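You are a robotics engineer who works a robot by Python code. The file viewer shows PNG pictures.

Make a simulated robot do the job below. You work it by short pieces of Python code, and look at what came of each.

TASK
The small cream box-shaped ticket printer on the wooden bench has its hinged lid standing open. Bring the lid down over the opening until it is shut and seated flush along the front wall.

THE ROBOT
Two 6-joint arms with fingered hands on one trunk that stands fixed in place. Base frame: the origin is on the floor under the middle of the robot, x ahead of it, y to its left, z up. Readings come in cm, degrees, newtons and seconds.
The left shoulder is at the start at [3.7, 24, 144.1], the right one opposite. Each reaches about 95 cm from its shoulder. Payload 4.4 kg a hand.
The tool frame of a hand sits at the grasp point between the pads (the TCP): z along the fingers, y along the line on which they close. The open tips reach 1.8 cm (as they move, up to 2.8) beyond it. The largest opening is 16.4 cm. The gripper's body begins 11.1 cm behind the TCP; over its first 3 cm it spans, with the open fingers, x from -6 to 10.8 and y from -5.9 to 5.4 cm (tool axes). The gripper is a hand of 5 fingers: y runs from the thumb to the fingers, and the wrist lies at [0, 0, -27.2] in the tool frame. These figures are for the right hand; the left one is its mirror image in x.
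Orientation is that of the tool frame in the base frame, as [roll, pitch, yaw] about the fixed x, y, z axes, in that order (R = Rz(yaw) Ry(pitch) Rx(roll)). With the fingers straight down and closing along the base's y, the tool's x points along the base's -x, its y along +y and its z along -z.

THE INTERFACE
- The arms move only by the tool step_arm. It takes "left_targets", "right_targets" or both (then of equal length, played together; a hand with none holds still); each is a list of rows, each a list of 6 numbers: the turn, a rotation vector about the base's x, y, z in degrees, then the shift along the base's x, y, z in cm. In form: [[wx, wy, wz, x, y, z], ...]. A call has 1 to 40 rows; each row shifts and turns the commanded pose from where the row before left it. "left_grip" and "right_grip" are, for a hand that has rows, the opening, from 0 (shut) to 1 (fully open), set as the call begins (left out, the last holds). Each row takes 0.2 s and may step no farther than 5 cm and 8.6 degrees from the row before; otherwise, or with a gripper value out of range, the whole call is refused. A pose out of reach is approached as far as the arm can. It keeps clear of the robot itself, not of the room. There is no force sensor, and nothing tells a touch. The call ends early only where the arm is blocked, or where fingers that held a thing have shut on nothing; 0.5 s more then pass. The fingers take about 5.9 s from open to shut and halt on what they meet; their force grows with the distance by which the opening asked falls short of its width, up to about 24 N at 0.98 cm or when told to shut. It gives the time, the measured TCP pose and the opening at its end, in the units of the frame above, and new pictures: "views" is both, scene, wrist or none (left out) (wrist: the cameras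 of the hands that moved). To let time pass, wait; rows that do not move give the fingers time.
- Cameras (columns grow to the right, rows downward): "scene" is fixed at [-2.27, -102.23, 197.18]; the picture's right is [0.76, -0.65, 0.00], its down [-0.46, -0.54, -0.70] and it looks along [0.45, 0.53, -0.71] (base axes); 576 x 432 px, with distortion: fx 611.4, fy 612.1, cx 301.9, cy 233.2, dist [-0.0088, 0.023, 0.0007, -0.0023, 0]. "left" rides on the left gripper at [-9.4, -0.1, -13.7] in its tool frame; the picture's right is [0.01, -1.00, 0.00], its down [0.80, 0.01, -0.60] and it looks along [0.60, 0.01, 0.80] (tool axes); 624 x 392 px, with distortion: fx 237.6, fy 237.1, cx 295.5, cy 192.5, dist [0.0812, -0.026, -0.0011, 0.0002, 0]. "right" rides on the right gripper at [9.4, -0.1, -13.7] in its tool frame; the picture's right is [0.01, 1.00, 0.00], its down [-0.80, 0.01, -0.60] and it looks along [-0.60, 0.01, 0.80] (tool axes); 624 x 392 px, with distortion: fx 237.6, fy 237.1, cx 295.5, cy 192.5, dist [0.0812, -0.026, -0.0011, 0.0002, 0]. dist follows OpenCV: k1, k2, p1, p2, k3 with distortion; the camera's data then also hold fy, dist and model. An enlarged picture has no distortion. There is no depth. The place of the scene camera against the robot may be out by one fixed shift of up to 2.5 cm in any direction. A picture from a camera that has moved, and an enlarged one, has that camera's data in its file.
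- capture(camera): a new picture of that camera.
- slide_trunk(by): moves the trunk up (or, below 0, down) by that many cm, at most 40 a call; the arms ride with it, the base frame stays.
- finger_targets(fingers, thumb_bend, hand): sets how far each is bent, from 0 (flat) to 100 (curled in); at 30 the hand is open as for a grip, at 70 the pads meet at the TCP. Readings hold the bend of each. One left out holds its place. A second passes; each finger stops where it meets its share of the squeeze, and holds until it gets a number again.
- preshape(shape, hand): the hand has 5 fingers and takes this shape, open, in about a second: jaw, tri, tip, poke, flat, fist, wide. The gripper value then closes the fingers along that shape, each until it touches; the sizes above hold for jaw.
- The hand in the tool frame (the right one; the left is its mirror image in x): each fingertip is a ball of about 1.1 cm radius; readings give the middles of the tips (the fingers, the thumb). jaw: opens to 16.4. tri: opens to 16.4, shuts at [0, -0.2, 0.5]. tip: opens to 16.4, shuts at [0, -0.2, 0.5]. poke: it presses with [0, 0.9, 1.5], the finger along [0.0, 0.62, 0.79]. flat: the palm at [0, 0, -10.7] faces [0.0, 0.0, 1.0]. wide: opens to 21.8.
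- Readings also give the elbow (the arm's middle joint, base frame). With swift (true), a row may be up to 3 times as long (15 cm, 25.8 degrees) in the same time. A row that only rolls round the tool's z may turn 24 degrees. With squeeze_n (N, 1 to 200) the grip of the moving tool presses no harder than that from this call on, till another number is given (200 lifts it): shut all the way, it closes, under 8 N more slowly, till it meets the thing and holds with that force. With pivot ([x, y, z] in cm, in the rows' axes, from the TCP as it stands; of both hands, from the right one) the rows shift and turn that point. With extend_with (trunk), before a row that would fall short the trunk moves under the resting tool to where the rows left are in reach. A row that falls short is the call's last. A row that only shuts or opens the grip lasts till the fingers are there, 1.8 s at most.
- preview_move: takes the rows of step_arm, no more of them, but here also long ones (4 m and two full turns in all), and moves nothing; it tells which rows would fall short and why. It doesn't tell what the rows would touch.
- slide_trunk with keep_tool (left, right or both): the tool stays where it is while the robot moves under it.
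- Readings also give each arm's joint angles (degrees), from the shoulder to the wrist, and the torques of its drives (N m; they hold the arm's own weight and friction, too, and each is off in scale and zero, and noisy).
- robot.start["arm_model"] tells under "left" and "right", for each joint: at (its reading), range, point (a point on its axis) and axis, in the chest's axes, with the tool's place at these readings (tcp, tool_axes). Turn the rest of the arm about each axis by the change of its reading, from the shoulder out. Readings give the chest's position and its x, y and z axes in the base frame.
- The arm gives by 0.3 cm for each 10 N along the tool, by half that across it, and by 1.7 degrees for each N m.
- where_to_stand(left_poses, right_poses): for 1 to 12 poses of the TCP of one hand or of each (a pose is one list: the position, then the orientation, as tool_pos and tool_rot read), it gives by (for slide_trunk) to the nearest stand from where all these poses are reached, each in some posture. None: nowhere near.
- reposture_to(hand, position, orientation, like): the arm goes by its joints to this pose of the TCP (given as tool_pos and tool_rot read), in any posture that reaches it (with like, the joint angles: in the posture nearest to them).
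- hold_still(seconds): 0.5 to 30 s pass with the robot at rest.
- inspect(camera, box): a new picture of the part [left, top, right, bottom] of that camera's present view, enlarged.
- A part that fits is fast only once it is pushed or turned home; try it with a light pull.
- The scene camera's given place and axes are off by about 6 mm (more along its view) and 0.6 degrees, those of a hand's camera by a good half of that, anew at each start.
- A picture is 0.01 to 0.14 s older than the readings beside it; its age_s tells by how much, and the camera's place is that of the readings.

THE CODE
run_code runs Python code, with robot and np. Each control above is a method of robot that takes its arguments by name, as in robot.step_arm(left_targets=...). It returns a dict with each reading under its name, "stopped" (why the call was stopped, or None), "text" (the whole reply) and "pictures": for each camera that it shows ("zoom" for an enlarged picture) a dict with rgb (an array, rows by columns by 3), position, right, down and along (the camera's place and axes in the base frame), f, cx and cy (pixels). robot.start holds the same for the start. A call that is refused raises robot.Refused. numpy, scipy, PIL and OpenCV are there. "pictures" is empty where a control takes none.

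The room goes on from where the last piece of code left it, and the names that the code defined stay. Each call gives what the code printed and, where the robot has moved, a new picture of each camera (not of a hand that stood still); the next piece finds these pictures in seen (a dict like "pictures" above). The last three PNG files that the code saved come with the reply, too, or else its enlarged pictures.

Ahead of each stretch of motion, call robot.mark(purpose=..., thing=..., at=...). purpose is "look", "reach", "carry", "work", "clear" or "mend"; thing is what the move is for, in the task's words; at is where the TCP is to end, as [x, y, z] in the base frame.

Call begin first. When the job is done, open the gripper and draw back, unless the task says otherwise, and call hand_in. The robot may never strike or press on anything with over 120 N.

Request:
begin()

```text
The code runs in /workdir/runs/start0.
time: 0.0
left_tool_pos: [65.32, 24.21, 99.4]
left_tool_rot: [179.9, -0.1, -180.0]
left_grip_width: 16.41
left_shape: jaw
left_bend: [30.0, 30.0]
left_fingertips: [[-4.33, 9.26, 0.56], [-1.35, 9.24, 0.6], [1.41, 9.34, 0.65], [4.28, 9.29, 0.59], [0.06, -9.69, 0.3]]
left_joint angles: [49.0, 12.4, 0.0, 54.4, 14.3, -101.6, 96.7]
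left_joint torques: [31.98, 8.15, -0.85, 9.11, 0.15, 0.35, 0.09]
left_elbow: [32.39, 27.34, 123.24]
right_tool_pos: [37.97, -41.84, 126.82]
right_tool_rot: [180.0, 0.1, -179.9]
right_grip_width: 16.4
right_shape: jaw
right_bend: [30.0, 30.0]
right_fingertips: [[4.31, 9.32, 0.69], [1.39, 9.37, 0.77], [-1.34, 9.37, 0.72], [-4.33, 9.3, 0.73], [-0.01, -9.68, 0.38]]
right_joint angles: [-11.8, 139.3, 0.0, 116.7, -47.9, 59.0, 106.3]
right_joint torques: [11.18, 9.68, 0.25, -6.71, 0.06, 0.07, 0.09]
right_elbow: [8.52, -47.68, 169.36]
trunk travel left (down, up): [-68.5, 5.7]
chest position: [1.04, -0.29, 143.31]
chest axes: [[1.0, 0.0002, -0.0068], [-0.0002, 1.0, 0.0015], [0.0068, -0.0015, 1.0]]
at 0 s; pictures: scene, right, left
```

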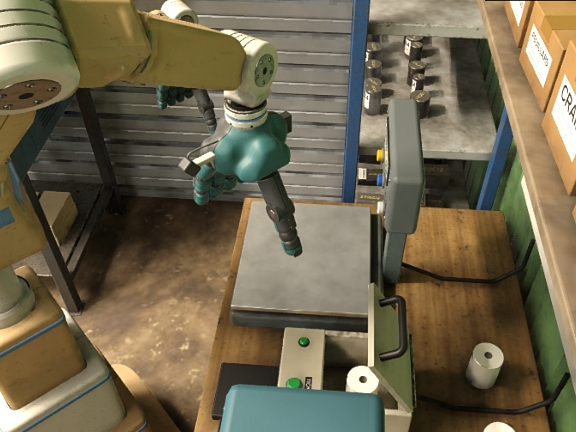

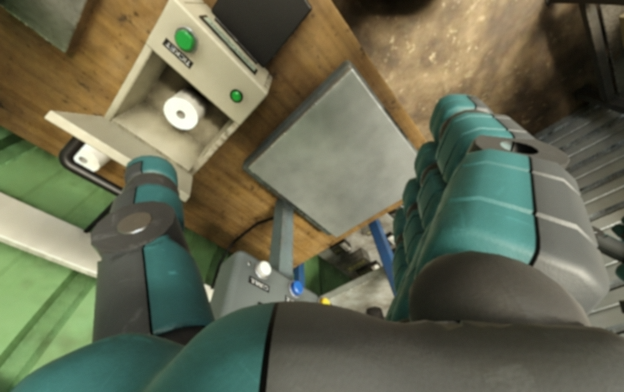

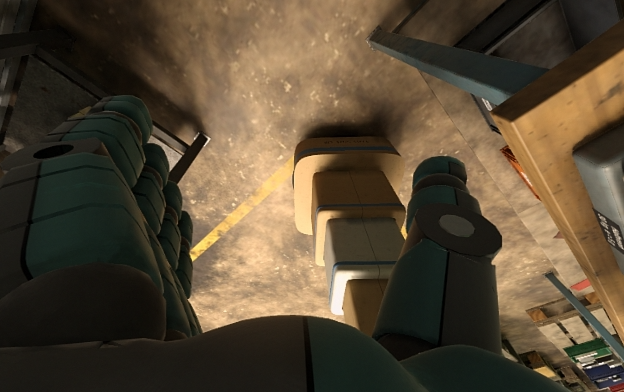

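```python
from PIL import Image
import json
for k,v in robot.start.items():
    if k not in('pictures','text'): print(k, v)
for k,p in robot.start['pictures'].items():
    print(k,{a:b for a,b in p.items() if a!='rgb'})
z1=robot.inspect(camera='scene',box=[260,260,460,432])['pictures']['zoom']
z2=robot.inspect(camera='right',box=[30,0,330,230])['pictures']['zoom']
for p in (z1,z2): print(p['rgb'].shape,{a:b for a,b in p.items() if a!='rgb'})
Image.fromarray(z1['rgb']).save('z1.png');Image.fromarray(z2['rgb']).save('z2.png')
Image.fromarray(robot.start['pictures']['scene']['rgb']).resize((1440,1080),Image.LANCZOS).save('s.png')
```

```text
stopped None
time 0.0
left_tool_pos [65.32, 24.21, 99.4]
left_tool_rot [179.9, -0.1, -180.0]
left_grip_width 16.41
left_shape jaw
left_bend [30.0, 30.0]
left_fingertips [[-4.33, 9.26, 0.56], [-1.35, 9.24, 0.6], [1.41, 9.34, 0.65], [4.28, 9.29, 0.59], [0.06, -9.69, 0.3]]
left_joint angles [49.0, 12.4, 0.0, 54.4, 14.3, -101.6, 96.7]
left_joint torques [31.98, 8.15, -0.85, 9.11, 0.15, 0.35, 0.09]
left_elbow [32.39, 27.34, 123.24]
right_tool_pos [37.97, -41.84, 126.82]
right_tool_rot [180.0, 0.1, -179.9]
right_grip_width 16.4
right_shape jaw
right_bend [30.0, 30.0]
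right_fingertips [[4.31, 9.32, 0.69], [1.39, 9.37, 0.77], [-1.34, 9.37, 0.72], [-4.33, 9.3, 0.73], [-0.01, -9.68, 0.38]]
right_joint angles [-11.8, 139.3, 0.0, 116.7, -47.9, 59.0, 106.3]
right_joint torques [11.18, 9.68, 0.25, -6.71, 0.06, 0.07, 0.09]
right_elbow [8.52, -47.68, 169.36]
trunk travel left (down, up) [-68.5, 5.7]
chest position [1.04, -0.29, 143.31]
chest axes [[1.0, 0.0002, -0.0068], [-0.0002, 1.0, 0.0015], [0.0068, -0.0015, 1.0]]
arm_model {'left': {'at': [48.97, 12.4, 0.0, 54.36, 14.31, -101.63, 96.75], 'range': [[-66.0, 170.0], [-23.0, 147.0], [0.0, 0.0], [2.0, 144.0], [-164.0, 164.0], [-115.0, 115.0], [-172.0, 172.0]], 'point': [[1.13, 17.25, 0.09], [2.73, 24.23, 0.79], [10.75, 25.43, -6.06], [31.46, 27.54, -19.79], [42.32, 27.02, -20.49], [63.85, 24.48, -15.75], [63.92, 24.47, -21.25]], 'axis': [[0.0018, -0.9558, -0.2941], [0.6521, -0.2219, 0.7249], [0.0, 0.0, 0.0], [-0.0614, -0.9685, -0.2411], [-0.9703, 0.1146, -0.2132], [-0.1174, -0.9931, 0.0004], [-0.0118, 0.0018, 0.9999]], 'slides': [False, False, False, False, False, False, False], 'tcp': [64.17, 24.43, -42.95], 'tool_axes': [[-0.9999, -0.0001, -0.0118], [-0.0001, 1.0, -0.0018], [0.0118, -0.0018, -0.9999]]}, 'right': {'at': [-11.81, 139.26, 0.0, 116.68, -47.91, 58.95, 106.29], 'range': [[-66.0, 170.0], [-23.0, 147.0], [0.0, 0.0], [2.0, 144.0], [-164.0, 164.0], [-115.0, 115.0], [-172.0, 172.0]], 'point': [[1.13, -16.83, 0.14], [0.69, -24.01, 0.19], [1.8, -30.96, 8.13], [7.4, -47.36, 26.07], [17.7, -46.74, 22.59], [36.1, -41.42, 11.38], [36.17, -41.44, 5.88]], 'axis': [[-0.0018, -0.9549, 0.2969], [-0.98, 0.0608, 0.1895], [0.0, 0.0, 0.0], [0.1696, 0.7533, 0.6355], [0.829, 0.2397, -0.5053], [-0.2818, 0.9594, -0.0072], [0.0136, -0.0035, -0.9999]], 'slides': [False, False, False, False, False, False, False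], 'tcp': [36.47, -41.52, -15.82], 'tool_axes': [[-0.9999, -0.0014, -0.0136], [-0.0014, 1.0, -0.0035], [0.0136, -0.0035, -0.9999]]}}
scene {'position': array([  -2.27, -102.23,  197.18]), 'right': array([ 0.7597, -0.6503,  0.    ]), 'down': array([-0.4648, -0.543 , -0.6994]), 'along': array([ 0.4548,  0.5313, -0.7147]), 'f': 611.4, 'cx': 301.9, 'cy': 233.2, 'fy': 612.1, 'dist': array([-0.0088,  0.023 ,  0.0007, -0.0023,  0.    ]), 'model': 'radial', 'age_s': 0.093}
right {'position': array([ 28.45, -42.09, 140.49]), 'right': array([-1.380e-02,  9.999e-01,  8.000e-04]), 'down': array([0.8004, 0.0106, 0.5994]), 'along': array([ 0.5994,  0.009 , -0.8005]), 'f': 237.6, 'cx': 295.5, 'cy': 192.5, 'fy': 237.1, 'dist': array([ 0.0812, -0.026 , -0.0011,  0.0002,  0.    ]), 'model': 'radial', 'age_s': 0.068}
left {'position': array([ 74.69,  24.09, 113.21]), 'right': array([-0.0091, -0.9999, -0.0014]), 'down': array([-0.7999,  0.0065,  0.6002]), 'along': array([-0.6001,  0.0067, -0.7999]), 'f': 237.6, 'cx': 295.5, 'cy': 192.5, 'fy': 237.1, 'dist': array([ 0.0812, -0.026 , -0.0011,  0.0002,  0.    ]), 'model': 'radial', 'age_s': 0.1}
(435, 576, 3) {'position': array([  -2.27, -102.23,  197.18]), 'right': array([ 0.7597, -0.6503,  0.    ]), 'down': array([-0.4648, -0.543 , -0.6994]), 'along': array([ 0.4548,  0.5313, -0.7147]), 'f': 1546.4, 'cx': 140.3, 'cy': -67.7, 'age_s': 0.093}
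(388, 624, 3) {'position': array([ 28.45, -42.09, 140.49]), 'right': array([-1.380e-02,  9.999e-01,  8.000e-04]), 'down': array([0.8004, 0.0106, 0.5994]), 'along': array([ 0.5994,  0.009 , -0.8005]), 'f': 415.0, 'cx': 501.1, 'cy': 322.8, 'age_s': 0.068}
at 0 s; pictures: z1.png, z2.png, s.png
```

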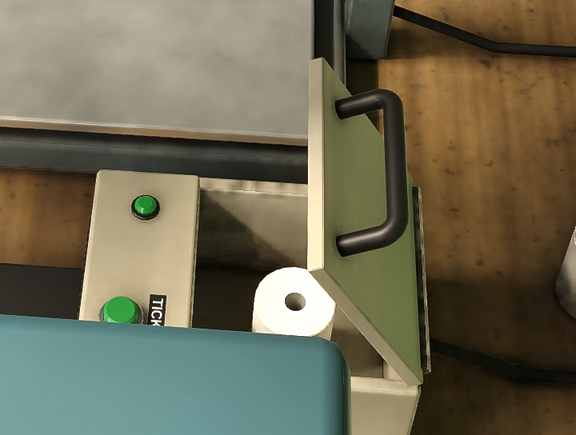

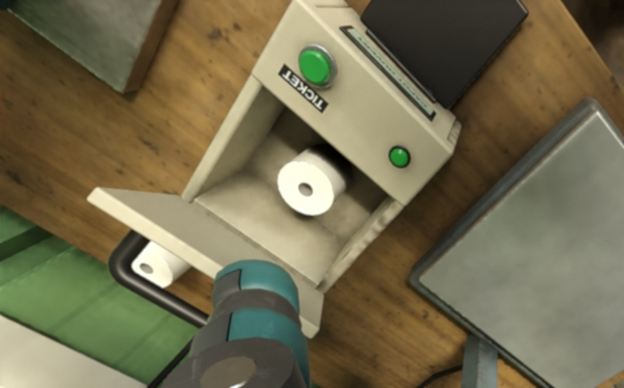

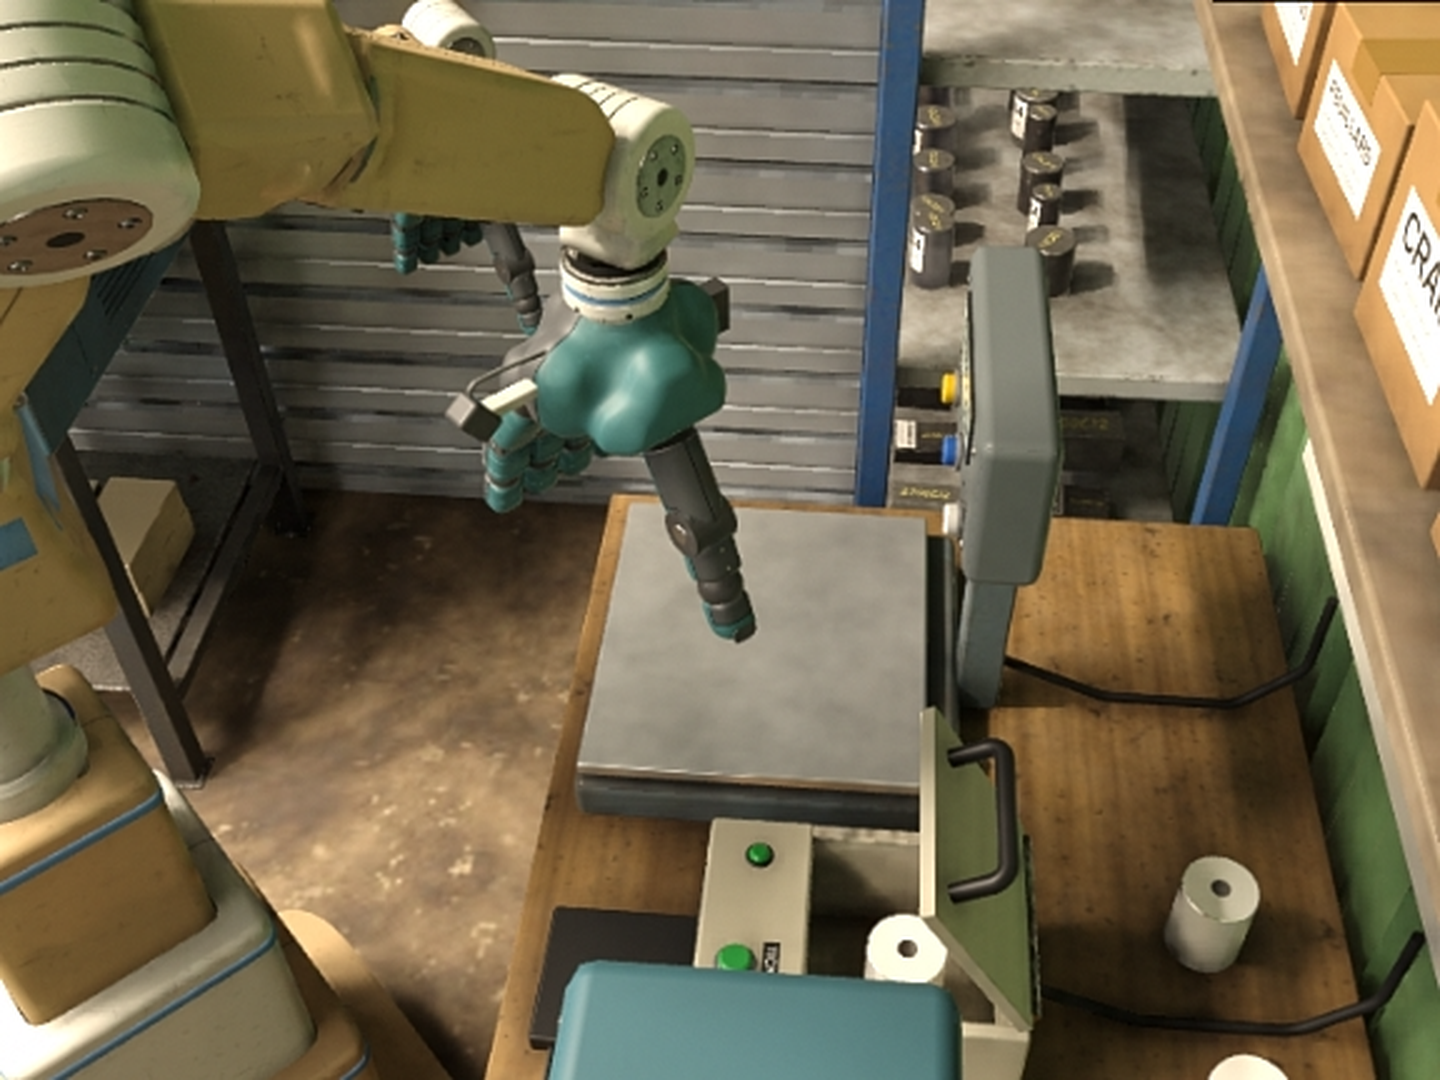

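```python
import cv2
def zoom(cam,box,name,scale=2):
    p=robot.inspect(camera=cam,box=box)['pictures']['zoom']
    im=Image.fromarray(p['rgb']); im=im.resize((im.width*scale,im.height*scale),Image.LANCZOS); im.save(name)
    q=dict(p); q['f']=p['f']*scale; q['cx']=(p['cx']+.5)*scale-.5; q['cy']=(p['cy']+.5)*scale-.5; q['rgb']=np.array(im)
    print(name,im.size,q['f'],q['cx'],q['cy'])
    return q
A=zoom('scene',[330,275,440,432],'a.png')
B=zoom('right',[35,80,215,215],'b.png')
C=zoom('right',[120,0,300,140],'c.png')
```

```text
a.png (1152, 870) 3389.0 114.7 -231.1
b.png (1248, 776) 1395.0 1578.9 645.7
c.png (1248, 776) 1372.4 1100.1 1069.3
at 0 s; pictures: a.png, b.png, c.png
```

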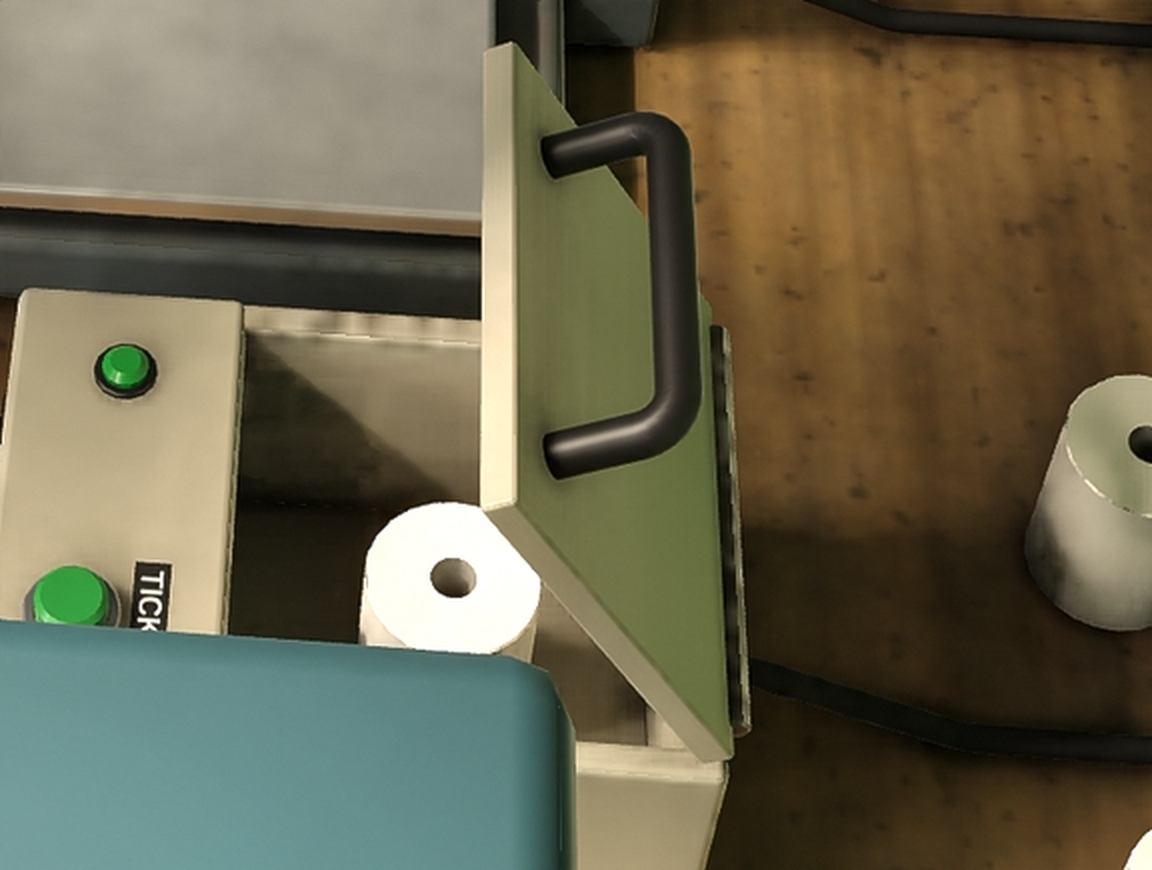

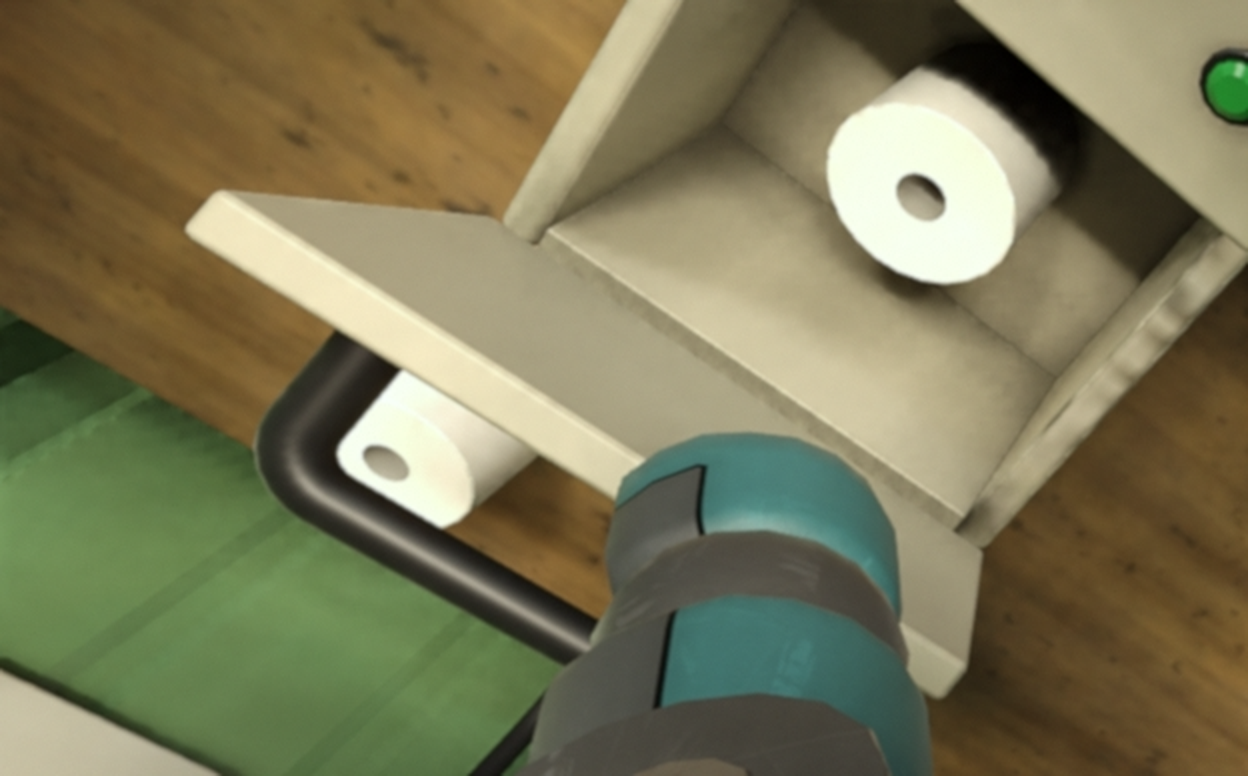

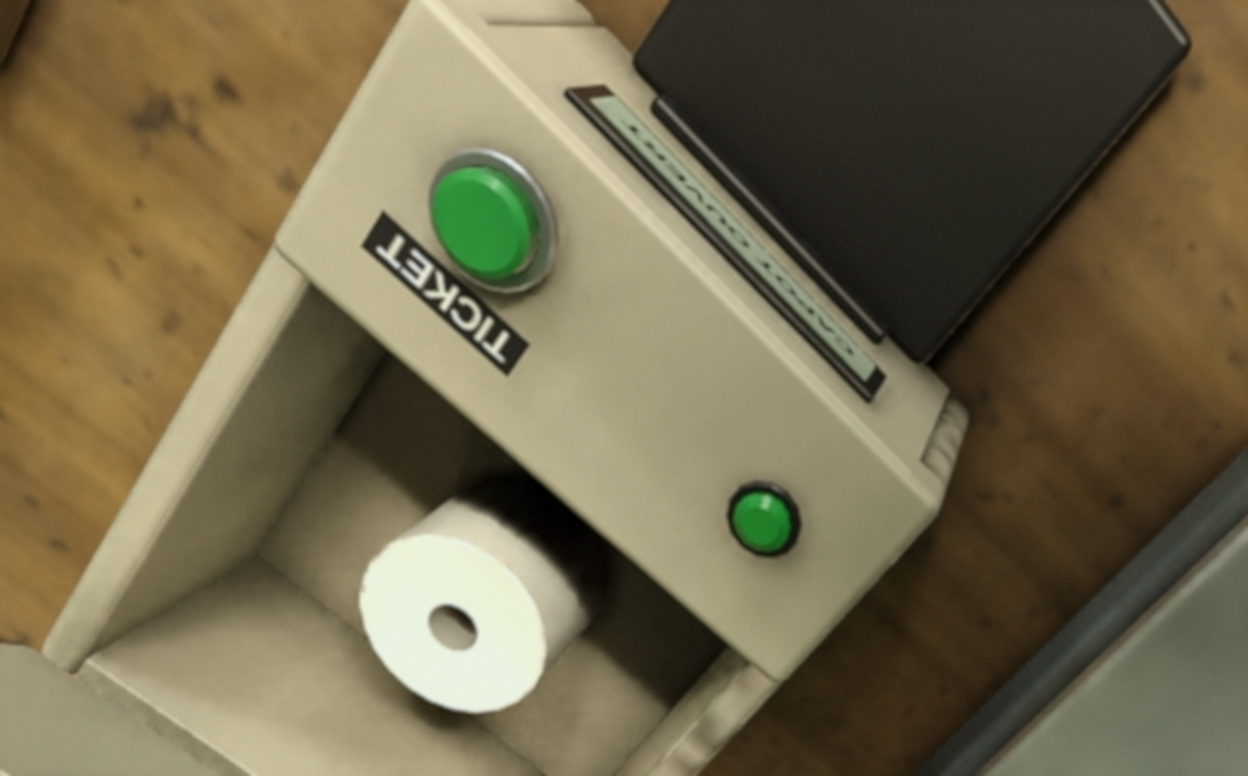

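```python
np.set_printoptions(precision=2,suppress=True)
def ray(p,u,v):
    if 'dist' in p and p.get('dist') is not None:
        K=np.array([[p['f'],0,p['cx']],[0,p.get('fy',p['f']),p['cy']],[0,0,1]])
        x,y=cv2.undistortPoints(np.array([[[u,v]]],float),K,np.array(p['dist']))[0,0]
    else: x,y=(u-p['cx'])/p['f'],(v-p['cy'])/p['f']
    d=p['along']+x*p['right']+y*p['down']; return np.array(p['position'],float),d/np.linalg.norm(d)
def tri(*rs):
    M=np.zeros((3,3));b=np.zeros(3)
    for o,d in rs:
        P=np.eye(3)-np.outer(d,d);M+=P;b+=P@o
    X=np.linalg.solve(M,b)
    return X,[ (np.eye(3)-np.outer(d,d))@(X-o) for o,d in rs][0]*2
def proj(p,X):
    X=np.atleast_2d(X)-p['position']; c=np.c_[X@p['right'],X@p['down'],X@p['along']]
    K=np.array([[p['f'],0,p['cx']],[0,p.get('fy',p['f']),p['cy']],[0,0,1]])
    return cv2.projectPoints(c,np.zeros(3),np.zeros(3),K,np.array(p.get('dist',np.zeros(5)),float))[0][:,0]
def atz(r,z): o,d=r; return o+d*(z-o[2])/d[2]
pts={
'smallbtn':(ray(A,125,360),ray(C,760,522)),
'bigbtn':(ray(A,70,597),ray(C,478,225)),
'rollhole':(ray(A,453,577),ray(C,452,627)),
'lid_near_in':(ray(A,482,507),ray(B,221,190)),
'lid_near_out':(ray(A,516,503),ray(B,186,232)),
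'lid_far_in':(ray(A,485,50),ray(B,967,668)),
'lid_far_out':(ray(A,514,42),ray(B,941,699)),
'deck_far_back':(ray(A,241,302),ray(C,779,682)),
'deck_far_front':(ray(A,22,290),ray(C,938,510)),
'lid_near_base_in':(ray(A,700,761),ray(B,500,218)),
'roll2hole':(ray(A,1146,443),ray(B,386,463)),
}
P={}
for k,v in pts.items():
    P[k],e=tri(*v); print(k,P[k],e)
```

```text
smallbtn [ 40.37 -51.78 100.16] [-1.68  0.39 -0.55]
bigbtn [ 33.03 -57.71 100.72] [-1.43  0.47 -0.32]
rollhole [ 45.1  -63.43  95.64] [-1.65  0.25 -0.69]
lid_near_in [ 39.01 -69.08 113.14] [-1.58  0.17 -0.73]
lid_near_out [ 39.66 -69.8  113.58] [-1.49  0.14 -0.71]
lid_far_in [ 51.17 -57.28 112.85] [-1.44 -0.18 -1.03]
lid_far_out [ 51.8  -57.92 113.33] [-1.42 -0.21 -1.04]
deck_far_back [ 45.56 -52.06  98.94] [-1.67  0.24 -0.7 ]
deck_far_front [ 40.05 -46.77  99.36] [-1.44  0.38 -0.42]
lid_near_base_in [ 44.64 -74.56  99.31] [-1.61  0.18 -0.74]
roll2hole [ 54.46 -78.54 106.11] [-8.98  0.87 -6.01]
at 0 s; pictures: none, as the robot has not moved
```

```python
from scipy.spatial.transform import Rotation as Rot
from PIL import ImageDraw
def Rm(r): return Rot.from_euler('xyz',r,degrees=True).as_matrix()
def tips(s,h): return np.array(s[h+'_tool_pos'])+np.array(s[h+'_fingertips'])@Rm(s[h+'_tool_rot']).T
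S0=robot.start
D=zoom('scene',[180,160,320,270],'d.png')
E=zoom('scene',[145,70,235,140],'e.png')
def over(p,Xs,name,r=1.1):
    im=Image.fromarray(p['rgb']);d=ImageDraw.Draw(im)
    for X in Xs:
        u,v=proj(p,X)[0]; rr=r*p['f']/((X-p['position'])@p['along'])
        d.ellipse([u-rr,v-rr,u+rr,v+rr],outline='red'); print(X,u,v,rr)
    im.save(name)
over(D,tips(S0,'right'),'d.png');over(E,tips(S0,'left'),'e.png')
```

```text
d.png (1152, 870) 4839.6 986.7 579.7
e.png (1152, 870) 7601.2 1965.7 2028.5
[ 33.64 -32.53 126.12] 148.30355964031844 354.6113639339758 51.11344631740609
[ 36.56 -32.47 126.05] 259.5683072681652 296.4263241163495 50.43031669944487
[ 39.29 -32.47 126.1 ] 361.640902402935 240.2545223479147 49.8611733631864
[ 42.29 -32.53 126.1 ] 472.9133909518515 183.92875496807534 49.248193335541146
[ 38.   -51.52 126.44] 866.2087344053348 742.5272977854823 55.561521294259755
[69.65 33.47 98.85] 506.56127357215905 363.9592362706692 47.75600753178574
[66.67 33.45 98.81] 396.8187548041776 413.25002616415236 48.12460970848065
[63.91 33.55 98.77] 290.958169924515 457.7986592034847 48.4508655096548
[61.04 33.5  98.83] 182.11674525245235 503.57269273930115 48.84093101207077
[65.26 14.52 99.08] 816.5119368256671 806.7982191315548 51.34314155842853
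at 0 s; pictures: d.png, e.png
```

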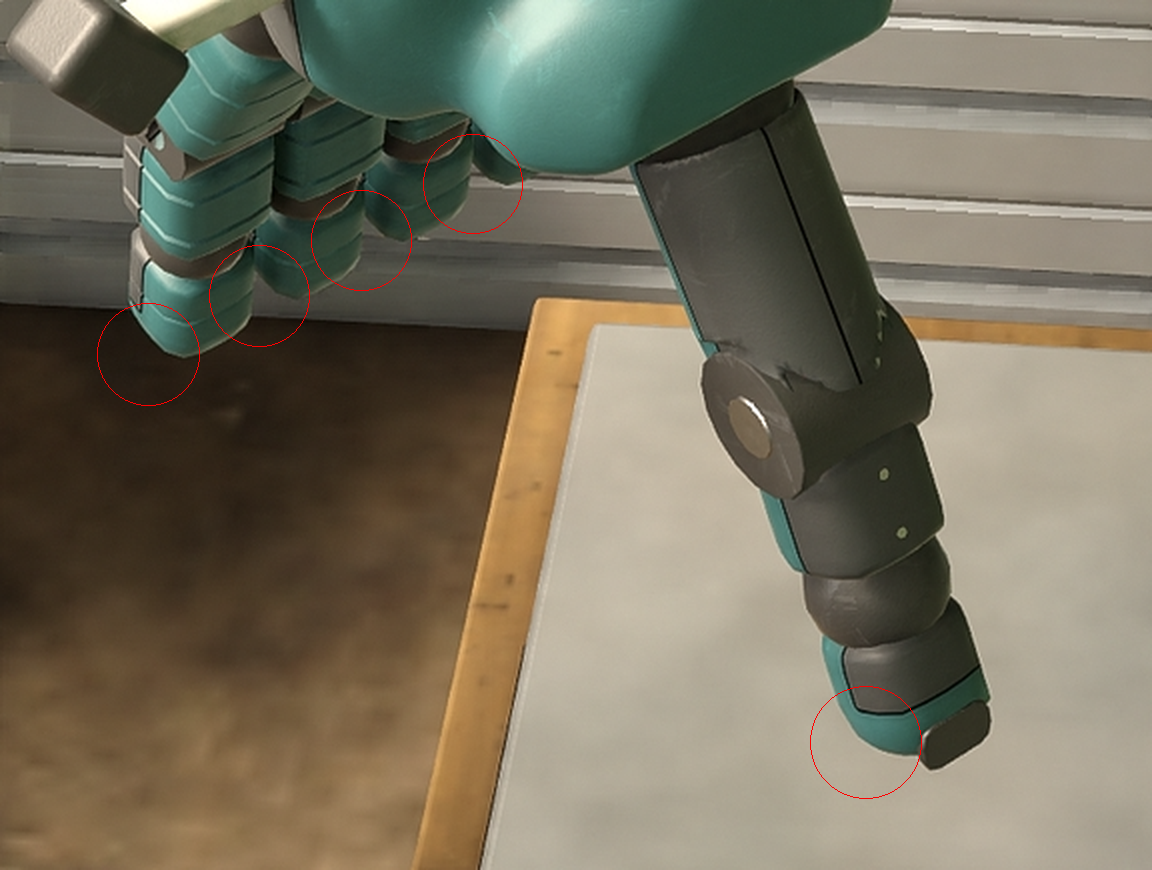

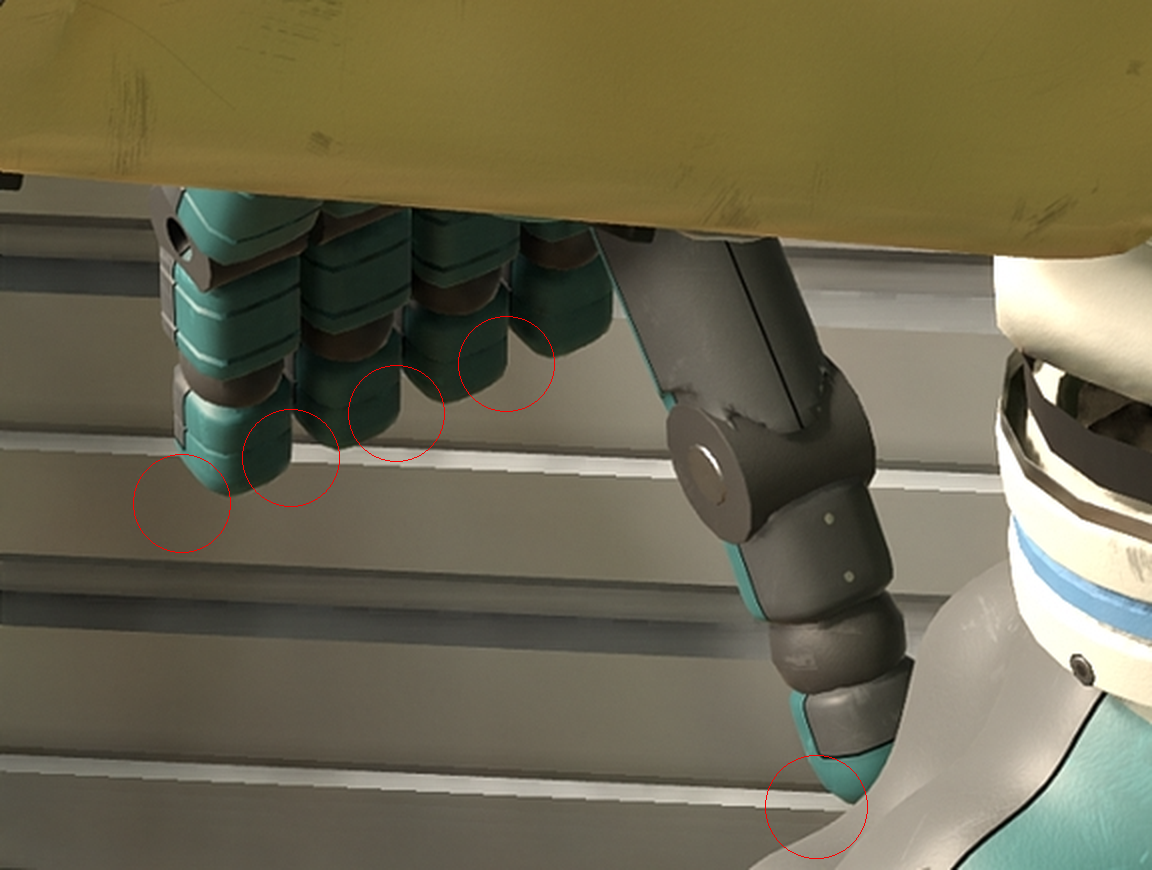

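```python
from scipy.optimize import least_squares
def adj(p,t,w):
    q=dict(p);R=Rot.from_rotvec(np.radians(w)).as_matrix()
    q['position']=p['position']+t
    for k in('right','down','along'): q[k]=R@p[k]
    return q
tr,tl=tips(S0,'right'),tips(S0,'left')
known=[(D,tr[0],(190,305)),(D,tr[1],(303,247)),(D,tr[2],(412,190)),(D,tr[4],(912,698)),
(E,tl[3],(231,447)),(E,tl[2],(342,400)),(E,tl[1],(451,355)),(E,tl[0],(558,309)),(E,tl[4],(857,752))]
corr={
'smallbtn':((A,125,360),(C,760,522)),
'bigbtn':((A,70,597),(C,478,225)),
'rollhole':((A,453,577),(C,452,627)),
'lid_near_in':((A,482,507),(B,221,190)),
'lid_near_out':((A,516,503),(B,186,232)),
'lid_far_in':((A,485,50),(B,967,668)),
'lid_far_out':((A,514,42),(B,941,699)),
'deck_far_back':((A,241,302),(C,779,682)),
'deck_far_front':((A,22,290),(C,938,510)),
'lid_near_base_in':((A,700,761),(B,500,218))}
def solve(x):
    return {k:tri(ray(adj(a[0],x[:3],x[3:6]),*a[1:]),ray(adj(b[0],x[6:9],x[9:12]),*b[1:])) for k,(a,b) in corr.items()}
def res(x):
    r=[]
    for p,X,uv in known: r+=list((proj(adj(p,x[:3],x[3:6]),X)[0]-uv)/6)
    s=solve(x)
    for k in s: r+=list(s[k][1]/0.12)
    r+=[(s['lid_near_in'][0][2]-s['lid_far_in'][0][2])/.15,(s['deck_far_back'][0][2]-s['deck_far_front'][0][2])/.3]
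    r+=list(x[:3]/1.4)+list(x[3:6]/.4)+list(x[6:9]/.25)+list(x[9:12]/.25)
    return np.array(r)
o=least_squares(res,np.zeros(12));X0=o.x;print(X0,o.cost)
P={k:v[0] for k,v in solve(X0).items()}
for k,v in solve(X0).items():print(k,*v)
sc=lambda p:adj(p,X0[:3],X0[3:6]); rc=lambda p:adj(p,X0[6:9],X0[9:12])
a=P['lid_far_in']-P['lid_near_in']+P['lid_far_out']-P['lid_near_out'];a[2]=0;a/=np.linalg.norm(a)
f=np.array([-a[1],a[0],0]);Z=np.array([0,0,1.]);print(a,f,np.degrees(np.arctan2(a[1],a[0])))
O=(P['lid_far_in']+P['lid_near_in'])/2;O[2]=0
loc=lambda X:np.array([(X-O)@a,(X-O)@f,X[2]])
for k in P:print(k,loc(P[k]))
def onplane(r,s): o,d=r; return o+d*(s-(o-O)@a)/(d@a)
hw=loc(P['lid_far_in'])[0]
for n,uv,s in [('base_out',(733,757),-hw),('base_in',(700,761),-hw),('wall back top',(726,765),-hw),('wall top',(600,770),-hw),('hinge end',(741,728),-hw+1),('hinge far end',(720,328),hw-1),('handle foot n',(553,456),-5.5),('handle foot f',(550,158),5.5),('bar n',(678,430),-5.5),('bar f',(668,130),5.5)]:
    print(n,loc(onplane(ray(sc(A),*uv),s)))
```

```text
[-0.87  0.2  -0.68 -0.11  0.08  0.16  0.19  0.05  0.17 -0.02 -0.19  0.12] 6.378294542708737
smallbtn [ 40.14 -51.71  99.35] [-0.1   0.02 -0.03]
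bigbtn [ 32.73 -57.75  99.88] [ 0.06 -0.02  0.01]
rollhole [ 44.81 -63.41  95.16] [-0.03  0.   -0.01]
lid_near_in [ 38.63 -69.07 112.85] [-0.05  0.   -0.02]
lid_near_out [ 39.28 -69.78 113.31] [ 0.04 -0.    0.02]
lid_far_in [ 50.6  -57.16 112.81] [-0.01 -0.   -0.01]
lid_far_out [ 51.21 -57.79 113.31] [-0.01 -0.   -0.01]
deck_far_back [ 45.29 -51.98  98.34] [-0.04  0.01 -0.02]
deck_far_front [ 39.87 -46.61  98.33] [ 0.13 -0.03  0.04]
lid_near_base_in [ 44.31 -74.54  98.99] [-0.02  0.   -0.01]
[0.71 0.71 0.  ] [-0.71  0.71  0.  ] 45.01554530384743
smallbtn [ 4.9  11.23 99.35]
bigbtn [-4.61 12.19 99.88]
rollhole [-0.07 -0.34 95.16]
lid_near_in [ -8.44   0.02 112.85]
lid_near_out [ -8.49  -0.94 113.31]
lid_far_in [  8.44  -0.02 112.81]
lid_far_out [  8.43  -0.9  113.31]
deck_far_back [ 8.35  7.39 98.34]
deck_far_front [ 8.32 15.03 98.33]
lid_near_base_in [-8.3  -7.86 98.99]
base_out [-8.44 -8.8  99.67]
base_in [-8.44 -7.83 99.27]
wall back top [-8.44 -8.65 99.14]
wall top [-8.44 -4.83 98.24]
hinge end [-7.44 -9.09 99.7 ]
hinge far end [ 7.44 -9.06 99.99]
handle foot n [ -5.5   -2.19 111.23]
handle foot f [  5.5   -2.2  111.24]
bar n [ -5.5   -5.62 113.01]
bar f [  5.5   -5.7  113.02]
at 0 s; pictures: none, as the robot has not moved
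```

```python
S=sc(S0['pictures']['scene']);Rr=rc(S0['pictures']['right'])
print('scale white btn',[loc(tri(ray(S,380,208),ray(Rr,263,270))[0])], 'yellow',loc(tri(ray(S,379,155),ray(Rr,326,302))[0]))
for z in (105,115,125,135,145,155):
    t1,t2=atz(ray(S,232,385),z),atz(ray(S,380,394),z)
    print(z,'teal',loc(t1),loc(t2),proj(Rr,[t1,t2]).round().tolist(),'shelf',loc(atz(ray(S,560,240),z)))
Image.fromarray(Rr['rgb']).resize((1248,784),Image.LANCZOS).save('r.png')
W=lambda l:O+l[0]*a+l[1]*f+l[2]*Z
H=np.array([-9.05,99.55]);bar0=np.array([-5.66,113.0])
def bar(th):
    d=np.radians(th-60);v=bar0-H
    return H+np.array([v[0]*np.cos(d)-v[1]*np.sin(d),v[0]*np.sin(d)+v[1]*np.cos(d)])
print([bar(t) for t in(60,45,30,15,0)])
def Rt(t): # t>0: fingers lean to the front
    t=np.radians(t);z=-Z*np.cos(t)+f*np.sin(t);y=f*np.cos(t)+Z*np.sin(t);return np.c_[np.cross(y,z),y,z]
def rows(p,R,poses):
    out=[]
    for q,Q in poses:
        out.append([float(x) for x in np.r_[np.degrees(Rot.from_matrix(Q@R.T).as_rotvec()),q-p]]);p,R=q,Q
    return out
nest=np.array([0,-.35,1.76])
def pose(th,t): R=Rt(t); return W([0,*bar(th)])-R@nest,R
p0=np.array(S0['right_tool_pos']);R0=Rm(S0['right_tool_rot']);print(loc(p0))
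ps=[(pose(60,0)[0]+3*Z-1.5*f,Rt(0))]+[pose(th,0) for th in(60,45,30,15,0)]
print(robot.preview_move(right_targets=rows(p0,R0,ps))['text'])
```

```text
scale white btn [array([ 24.69,  -1.88, 116.24])] yellow [ 41.54  -1.9  115.39]
105 teal [ -8.86  22.22 105.  ] [ -8.59  -2.6  105.  ] [[177.0, -77.0], [89.0, 104.0]] shelf [ 29.91 -40.19 105.  ]
115 teal [-14.59  20.48 115.  ] [-14.35  -1.63 115.  ] [[39.0, -154.0], [-40.0, 86.0]] shelf [ 19.95 -35.11 115.  ]
125 teal [-20.32  18.73 125.  ] [-20.11  -0.67 125.  ] [[20757.0, 17792.0], [186.0, 166.0]] shelf [  9.98 -30.04 125.  ]
135 teal [-26.05  16.99 135.  ] [-25.87   0.3  135.  ] [[-83536.0, -46738.0], [4865769.0, 733954.0]] shelf [  0.01 -24.96 135.  ]
145 teal [-31.78  15.24 145.  ] [-31.63   1.27 145.  ] [[607.0, 301.0], [-18058.0, -1425.0]] shelf [ -9.95 -19.88 145.  ]
155 teal [-37.51  13.5  155.  ] [-37.39   2.24 155.  ] [[684.0, 273.0], [646.0, 203.0]] shelf [-19.92 -14.81 155.  ]
[array([ -5.66, 113.  ]), array([ -2.29, 111.66]), array([  0.61, 109.5 ]), array([  2.86, 106.66]), array([  4.29, 103.34])]
[ 10.35  19.74 126.82]
right hand would fall short: row 1, 2, 3, 4, 5, 6 (row 1: joint 2 at its end (1 is at the shoulder); short by 10.8 cm and 16.0 degrees; another posture of the arm reaches the last pose; with extend_with the robot looks for a place from which the rows are in reach)
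right fingertips at the last pose, as now bent (base frame): [[31.4, -56.3, 104.5], [33.5, -54.3, 104.5], [35.5, -52.3, 104.5], [37.5, -50.2, 104.5], [47.9, -66.6, 104.8]]
at 0 s; pictures: scene, r.png
```

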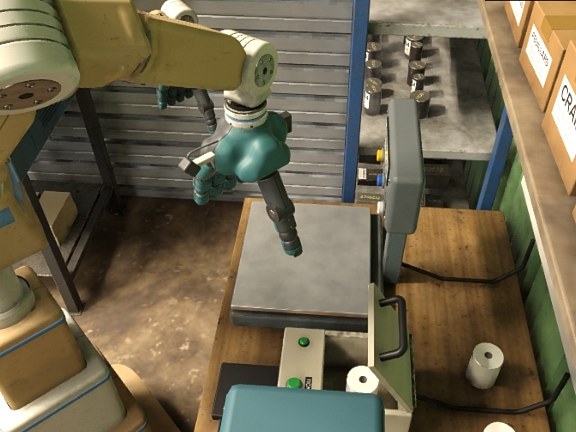

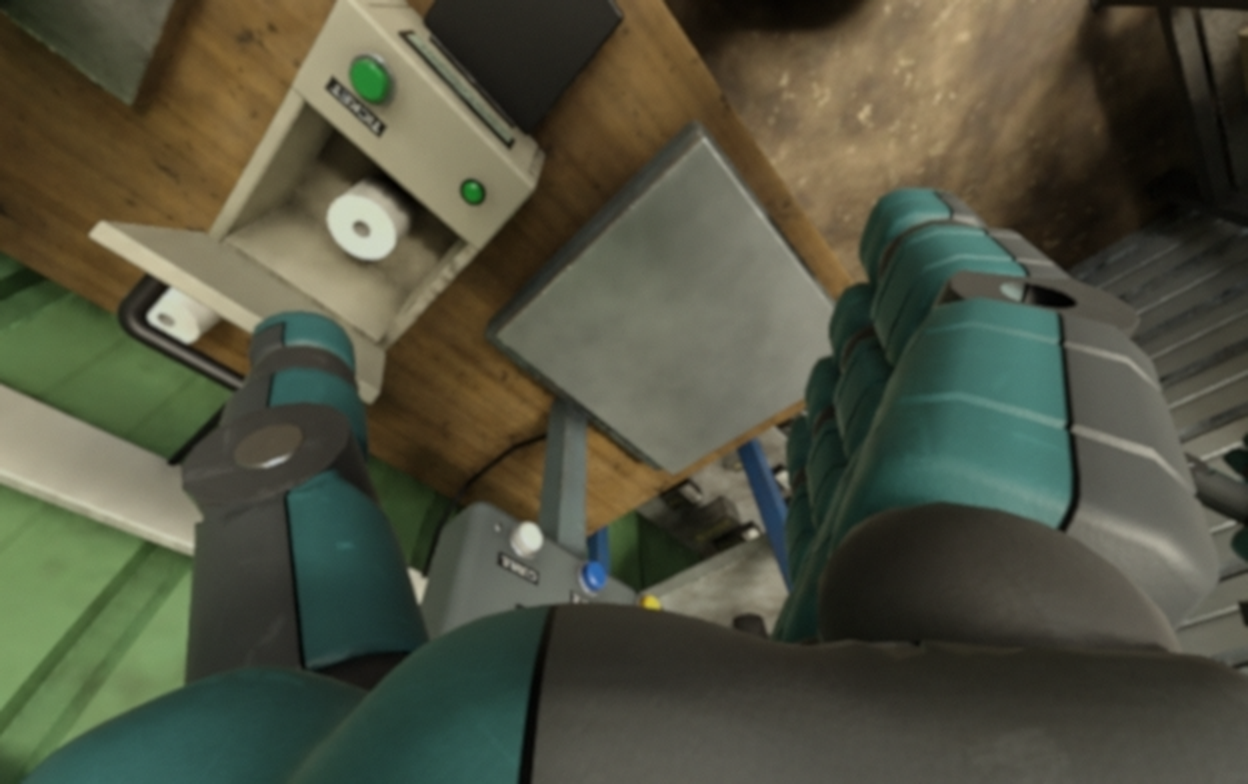

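```python
M=S0['arm_model']['right'];CP=np.array(S0['chest position']);CA=np.array(S0['chest axes']).T
def fk(q,dz=0,CP=CP,CA=CA):
    R=np.eye(3);t=np.zeros(3);js=[]
    for i in range(7):
        p=np.array(M['point'][i]);ax=np.array(M['axis'][i]);js.append(R@p+t)
        if not ax.any(): continue
        Q=Rot.from_rotvec(ax/np.linalg.norm(ax)*np.radians(q[i]-M['at'][i])).as_matrix()
        t=t+R@(p-Q@p);R=R@Q
    c=CP+dz*Z
    return c+CA@(R@np.array(M['tcp'])+t),CA@R@np.array(M['tool_axes']).T,c+np.array(js)@CA.T
q0=np.array(M['at']);print(fk(q0))
idx=[0,1,3,4,5,6];lo=np.array(M['range'])[idx,0];hi=np.array(M['range'])[idx,1]
def ik(p,R,q,dz=0,bound=True):
    def r(x):
        qq=np.zeros(7);qq[idx]=x;pp,RR,_=fk(qq,dz)
        return np.r_[pp-p,30*Rot.from_matrix(RR@R.T).as_rotvec()]
    o=least_squares(r,np.clip(np.array(q)[idx],lo+.01,hi-.01),bounds=(lo,hi) if bound else (-np.inf,np.inf))
    qq=np.zeros(7);qq[idx]=o.x;return qq,np.linalg.norm(o.fun)
rng=np.random.default_rng(0)
def allik(p,R,dz=0,n=25):
    out=[]
    for _ in range(n):
        q=np.zeros(7);q[idx]=rng.uniform(lo,hi);q,e=ik(p,R,q,dz)
        if e<.05 and not any(np.abs(q-s).max()<2 for s in out): out.append(q)
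    return out
for nm,pp in [('start',(p0,R0)),('60',pose(60,0)),('30',pose(30,0)),('0',pose(0,0))]:
    print(nm,'unbounded',ik(*pp,q0,bound=False))
    for s in allik(*pp): print('   ',s,'elbow',fk(s)[2][3],loc(fk(s)[2][3]))
print('plate',[loc(atz(ray(Rr,*uv),z)) for uv in[(66,52),(80,0),(0,8)] for z in(86,89)])
print(robot.where_to_stand(right_poses=[list(p)+list(Rot.from_matrix(R).as_euler('xyz',degrees=True)) for p,R in ps])['text'])
```

```text
(array([ 37.41, -41.78, 127.18]), array([[-1.  , -0.  ,  0.01],
       [-0.  ,  1.  , -0.  ],
       [-0.01, -0.  , -1.  ]]), array([[  2.17, -17.12, 143.42],
       [  1.74, -24.3 , 143.46],
       [  2.9 , -31.26, 151.38],
       [  8.63, -47.69, 169.26],
       [ 18.9 , -47.06, 165.71],
       [ 37.23, -41.72, 154.38],
       [ 37.26, -41.73, 148.88]]))
start unbounded (array([-14.38, 141.88,   0.  , 115.33, -44.98,  56.93, 103.72]), np.float64(2.177005272409079e-10))
    [-14.38 141.88   0.   115.33 -44.98  56.93 103.72] elbow [  9.66 -46.54 169.95] [-12.99  36.44 169.95]
    [-14.35 141.86   0.   115.34 135.   -56.97 -76.26] elbow [  9.65 -46.55 169.95] [-13.    36.44 169.95]
60 unbounded (array([-78.41, 154.84,   0.  ,  47.37,   5.78,  62.73,   0.84]), np.float64(9.455495053794194e-12))
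    [  33.35   64.85    0.     59.8    55.61 -107.03 -153.2 ] elbow [ 19.02 -54.55 134.07] [-12.04  24.16 134.07]
    [  33.38   64.83    0.     59.75 -124.42  107.01   26.77] elbow [ 19.03 -54.54 134.07] [-12.02  24.15 134.07]
30 unbounded (array([-66.5 , 150.7 ,   0.  ,  72.3 ,  -5.74,  46.36,   7.13]), np.float64(7.140747639401278e-10))
    [  17.09   69.09    0.     79.31   67.27 -102.35 -140.1 ] elbow [ 12.16 -56.76 132.65] [-18.45  27.45 132.65]
    [  17.11   69.06    0.     79.28 -112.76  102.34   39.88] elbow [ 12.18 -56.75 132.64] [-18.43  27.44 132.64]
0 unbounded (array([-70.98, 153.03,   0.  ,  80.09,  -0.45,  35.3 ,   4.16]), np.float64(1.1799824428294531e-11))
    [   8.15   66.46    0.     86.44 -113.79   96.31   44.12] elbow [  8.8  -56.52 129.94] [-20.66  29.99 129.94]
    [   8.12   66.49    0.     86.46   66.24  -96.31 -135.87] elbow [  8.79 -56.53 129.95] [-20.67  30.   129.95]
plate [array([-21.51, -10.56,  86.  ]), array([-20.13,  -8.54,  89.  ]), array([-22.38,  -0.21,  86.  ]), array([-20.95,   1.24,  89.  ]), array([-31.76, -11.47,  86.  ]), array([-29.82,  -9.4 ,  89.  ])]
by: None
at 0 s; pictures: scene
```

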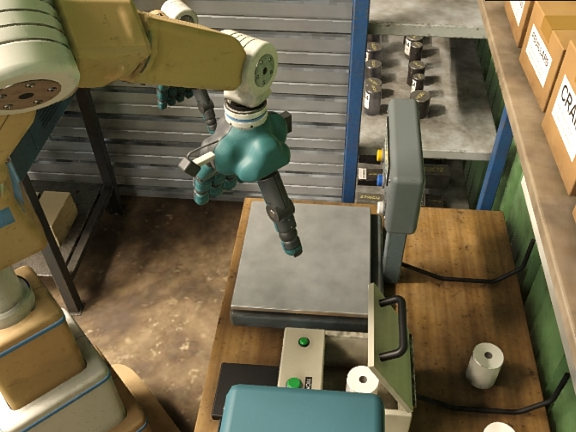

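```python
off=p0-fk(q0)[0]
def margin(q): return np.min(np.r_[q[idx]-lo,hi-q[idx]])
def pose2(th,t,s):
    R=Rot.from_rotvec(f*np.radians(s)).as_matrix()@Rt(t); return W([0,*bar(th)])-R@nest,R
for dz in(0,-5,-10,-15,-20,-25):
  for s in (0,15):
    for t in(0,-10,-20):
        out=[]
        for th in(60,30,0):
            p,R=pose2(th,t,s);q,e=ik(p-off,R,np.array([-50,145,0,75,0,55,10.]),dz,False);out.append(q[[0,1,3,5]].round())
        print(dz,s,t,*out,loc(fk(q,dz)[2][5]).round())
```

```text
0 0 0 [-76. 154.  50.  62.] [-65. 149.  74.  46.] [-69. 152.  82.  35.] [ -0.   5. 133.]
0 0 -10 [-62. 149.  71.  41.] [-55. 143.  89.  30.] [-63. 148.  95.  18.] [ -0.  10. 132.]
0 0 -20 [-53. 143.  86.  26.] [-49. 137. 101.  23.] [-60. 145. 105.  11.] [ -0.  15. 131.]
0 15 0 [-80. 162.  45.  66.] [-69. 160.  70.  51.] [-73. 163.  78.  40.] [  7.   5. 132.]
0 15 -10 [-67. 159.  67.  46.] [-61. 157.  86.  36.] [-67. 162.  91.  25.] [  7.  10. 131.]
0 15 -20 [-59. 156.  83.  32.] [-56. 155.  98.  27.] [-64. 161. 102.  19.] [  7.  15. 130.]
-5 0 0 [-69. 152.  50.  66.] [-56. 146.  75.  51.] [-59. 146.  85.  40.] [ -0.   5. 133.]
-5 0 -10 [-54. 145.  71.  47.] [-44. 137.  91.  40.] [-50. 139.  98.  28.] [ -0.  10. 132.]
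-5 0 -20 [-43. 138.  87.  35.] [-33. 126. 103.  39.] [-45. 133. 109.  26.] [ -0.  15. 131.]
-5 15 0 [-73. 160.  46.  70.] [-61. 157.  72.  56.] [-64. 159.  81.  45.] [  7.   5. 132.]
-5 15 -10 [-60. 156.  68.  52.] [-52. 153.  87.  43.] [-58. 156.  95.  32.] [  7.  10. 131.]
-5 15 -20 [-51. 152.  84.  39.] [-46. 150. 100.  36.] [-54. 155. 106.  27.] [  7.  15. 130.]
-10 0 0 [-64. 150.  49.  72.] [-47. 142.  75.  58.] [-49. 141.  87.  47.] [ -0.   5. 133.]
-10 0 -10 [-47. 143.  70.  54.] [-33. 132.  91.  50.] [-36. 130. 100.  42.] [ -0.  10. 132.]
-10 0 -20 [-33. 134.  86.  45.] [-12. 111. 104.  63.] [-21. 111. 111.  56.] [  0.  15. 131.]
-10 15 0 [-68. 159.  45.  76.] [-54. 155.  72.  62.] [-56. 155.  83.  51.] [  7.   5. 132.]
-10 15 -10 [-54. 154.  67.  58.] [-44. 150.  88.  51.] [-48. 151.  97.  41.] [  7.  10. 131.]
-10 15 -20 [-44. 150.  84.  46.] [-37. 145. 101.  45.] [-44. 148. 108.  37.] [  7.  15. 130.]
-15 0 0 [-60. 150.  45.  78.] [-40. 141.  74.  65.] [-38. 136.  87.  56.] [ -0.   5. 133.]
-15 0 -10 [-41. 143.  68.  61.] [-23. 129.  90.  60.] [-19. 118. 101.  61.] [ -0.  10. 132.]
-15 0 -20 [-26. 133.  85.  53.] [ -5. 111. 101.  72.] [-13. 111. 110.  65.] [  2.  14. 131.]
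-15 15 0 [-65. 158.  41.  82.] [-48. 153.  71.  68.] [-48. 152.  84.  58.] [  7.   5. 132.]
-15 15 -10 [-49. 153.  65.  64.] [-37. 148.  87.  58.] [-39. 147.  97.  50.] [  7.  10. 131.]
-15 15 -20 [-37. 148.  82.  54.] [-28. 141. 100.  54.] [-33. 141. 109.  48.] [  7.  15. 130.]
-20 0 0 [-59. 150.  38.  86.] [-35. 141.  71.  73.] [-29. 133.  86.  65.] [ -0.   5. 133.]
-20 0 -10 [-38. 143.  64.  68.] [-17. 129.  87.  68.] [ -5. 111.  99.  77.] [  0.  10. 132.]
-20 0 -20 [-21. 133.  81.  60.] [  3. 111.  98.  80.] [ -5. 111. 107.  74.] [  3.  13. 131.]
-20 15 0 [-65. 158.  33.  90.] [-44. 152.  68.  75.] [-41. 150.  83.  65.] [  7.   5. 132.]
-20 15 -10 [-45. 153.  61.  71.] [-31. 147.  84.  66.] [-31. 144.  97.  59.] [  7.  10. 131.]
-20 15 -20 [-32. 148.  79.  60.] [-21. 139.  98.  62.] [-22. 136. 109.  59.] [  7.  15. 130.]
-25 0 0 [-64. 152.  22.  98.] [-32. 142.  66.  80.] [-23. 133.  83.  73.] [ -0.   5. 133.]
-25 0 -10 [-36. 145.  57.  75.] [-13. 131.  83.  74.] [  3. 111.  97.  85.] [  0.  10. 132.]
-25 0 -20 [-18. 136.  76.  66.] [ 11. 111.  96.  87.] [  3. 111. 104.  82.] [  3.  13. 131.]
-25 15 0 [-73. 159.  11. 104.] [-41. 153.  63.  82.] [-35. 149.  81.  72.] [  7.   5. 132.]
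-25 15 -10 [-43. 154.  55.  78.] [-27. 147.  80.  72.] [-24. 142.  95.  67.] [  7.  10. 131.]
-25 15 -20 [-29. 149.  74.  66.] [-15. 140.  95.  69.] [-13. 133. 107.  69.] [  7.  15. 130.]
at 0 s; pictures: none, as the robot has not moved
```

```python
def cur(r): return np.array(r['right_tool_pos']),Rm(r['right_tool_rot'])
def show(r):
    print(r['stopped'],r['time'],'tcp',loc(np.array(r['right_tool_pos'])),r['right_tool_rot'],'grip',r['right_grip_width'],r['right_bend'])
    print(' q',r['right_joint angles'],'tau',r['right_joint torques']);print(' tips',[loc(t) for t in tips(r,'right')])
Rg=Rt(-20);pre=np.array([0,-9.8,117.3])
robot.mark(purpose='reach',thing='lid of the ticket printer',at=W(pre).tolist())
r=robot.slide_trunk(by=-7);show(r);print(r['chest position'],r['left_tool_pos'])
p1,R1=cur(r);l1=loc(p1)
cp=np.array([l1,[3,3,l1[2]+.5],[0,-9.3,l1[2]+1.8],pre])
uu=np.linspace(0,1,400)[:,None];cv=(1-uu)**3*cp[0]+3*uu*(1-uu)**2*cp[1]+3*uu**2*(1-uu)*cp[2]+uu**3*cp[3]
sl=np.r_[0,np.cumsum(np.linalg.norm(np.diff(cv,axis=0),axis=1))];sl/=sl[-1]
w=Rot.from_matrix(Rg@R1.T).as_rotvec();N=24;ps=[]
for i in range(1,N+1):
    s=i/N;s=s*s*(3-2*s)
    ps.append((W([np.interp(s,sl,cv[:,k]) for k in range(3)]),Rot.from_rotvec(w*s).as_matrix()@R1))
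rw=rows(p1,R1,ps);pv=robot.preview_move(right_targets=rw)['text'];print(pv)
if 'would fall short' not in pv:
    r=robot.step_arm(right_targets=rw,right_grip=0);show(r);cmd=ps[-1]
```

```text
None 1.4 tcp [ 10.31  19.61 119.77] [180.0, 0.1, -179.9] grip 16.4 [30.0, 30.0]
 q [-11.5, 139.1, 0.0, 116.6, -48.0, 59.1, 106.3] tau [10.99, 10.3, 0.12, -6.27, 0.21, -0.1, -0.03]
 tips [array([ 13.84,  29.26, 119.07]), array([ 15.94,  27.23, 119.  ]), array([ 17.87,  25.3 , 119.05]), array([ 19.94,  23.14, 119.05]), array([  3.48,  12.75, 119.39])]
[0.92, -0.26, 136.27] [65.41, 24.08, 92.53]
every row is in reach
right fingertips at the last pose, as now bent (base frame): [[42.2, -66.9, 113.6], [44.2, -64.9, 113.6], [46.2, -62.9, 113.6], [48.3, -60.9, 113.6], [57.7, -76.4, 120.3]]
None 7.6 tcp [ -0.1   -9.54 117.54] [-160.1, 0.1, -135.4] grip 0.78 [71.0, 65.0]
 q [-46.6, 142.5, 0.0, 72.5, -32.9, 42.3, 23.4] tau [15.21, 8.68, 0.22, -9.08, -0.14, -0.65, -0.01]
 tips [array([ -4.37,  -8.98, 116.68]), array([ -1.49,  -8.96, 116.73]), array([  1.28,  -9.05, 116.64]), array([  4.17,  -9.01, 116.75]), array([ -0.08, -12.14, 118.04])]
at 8 s; pictures: scene, right, left
```

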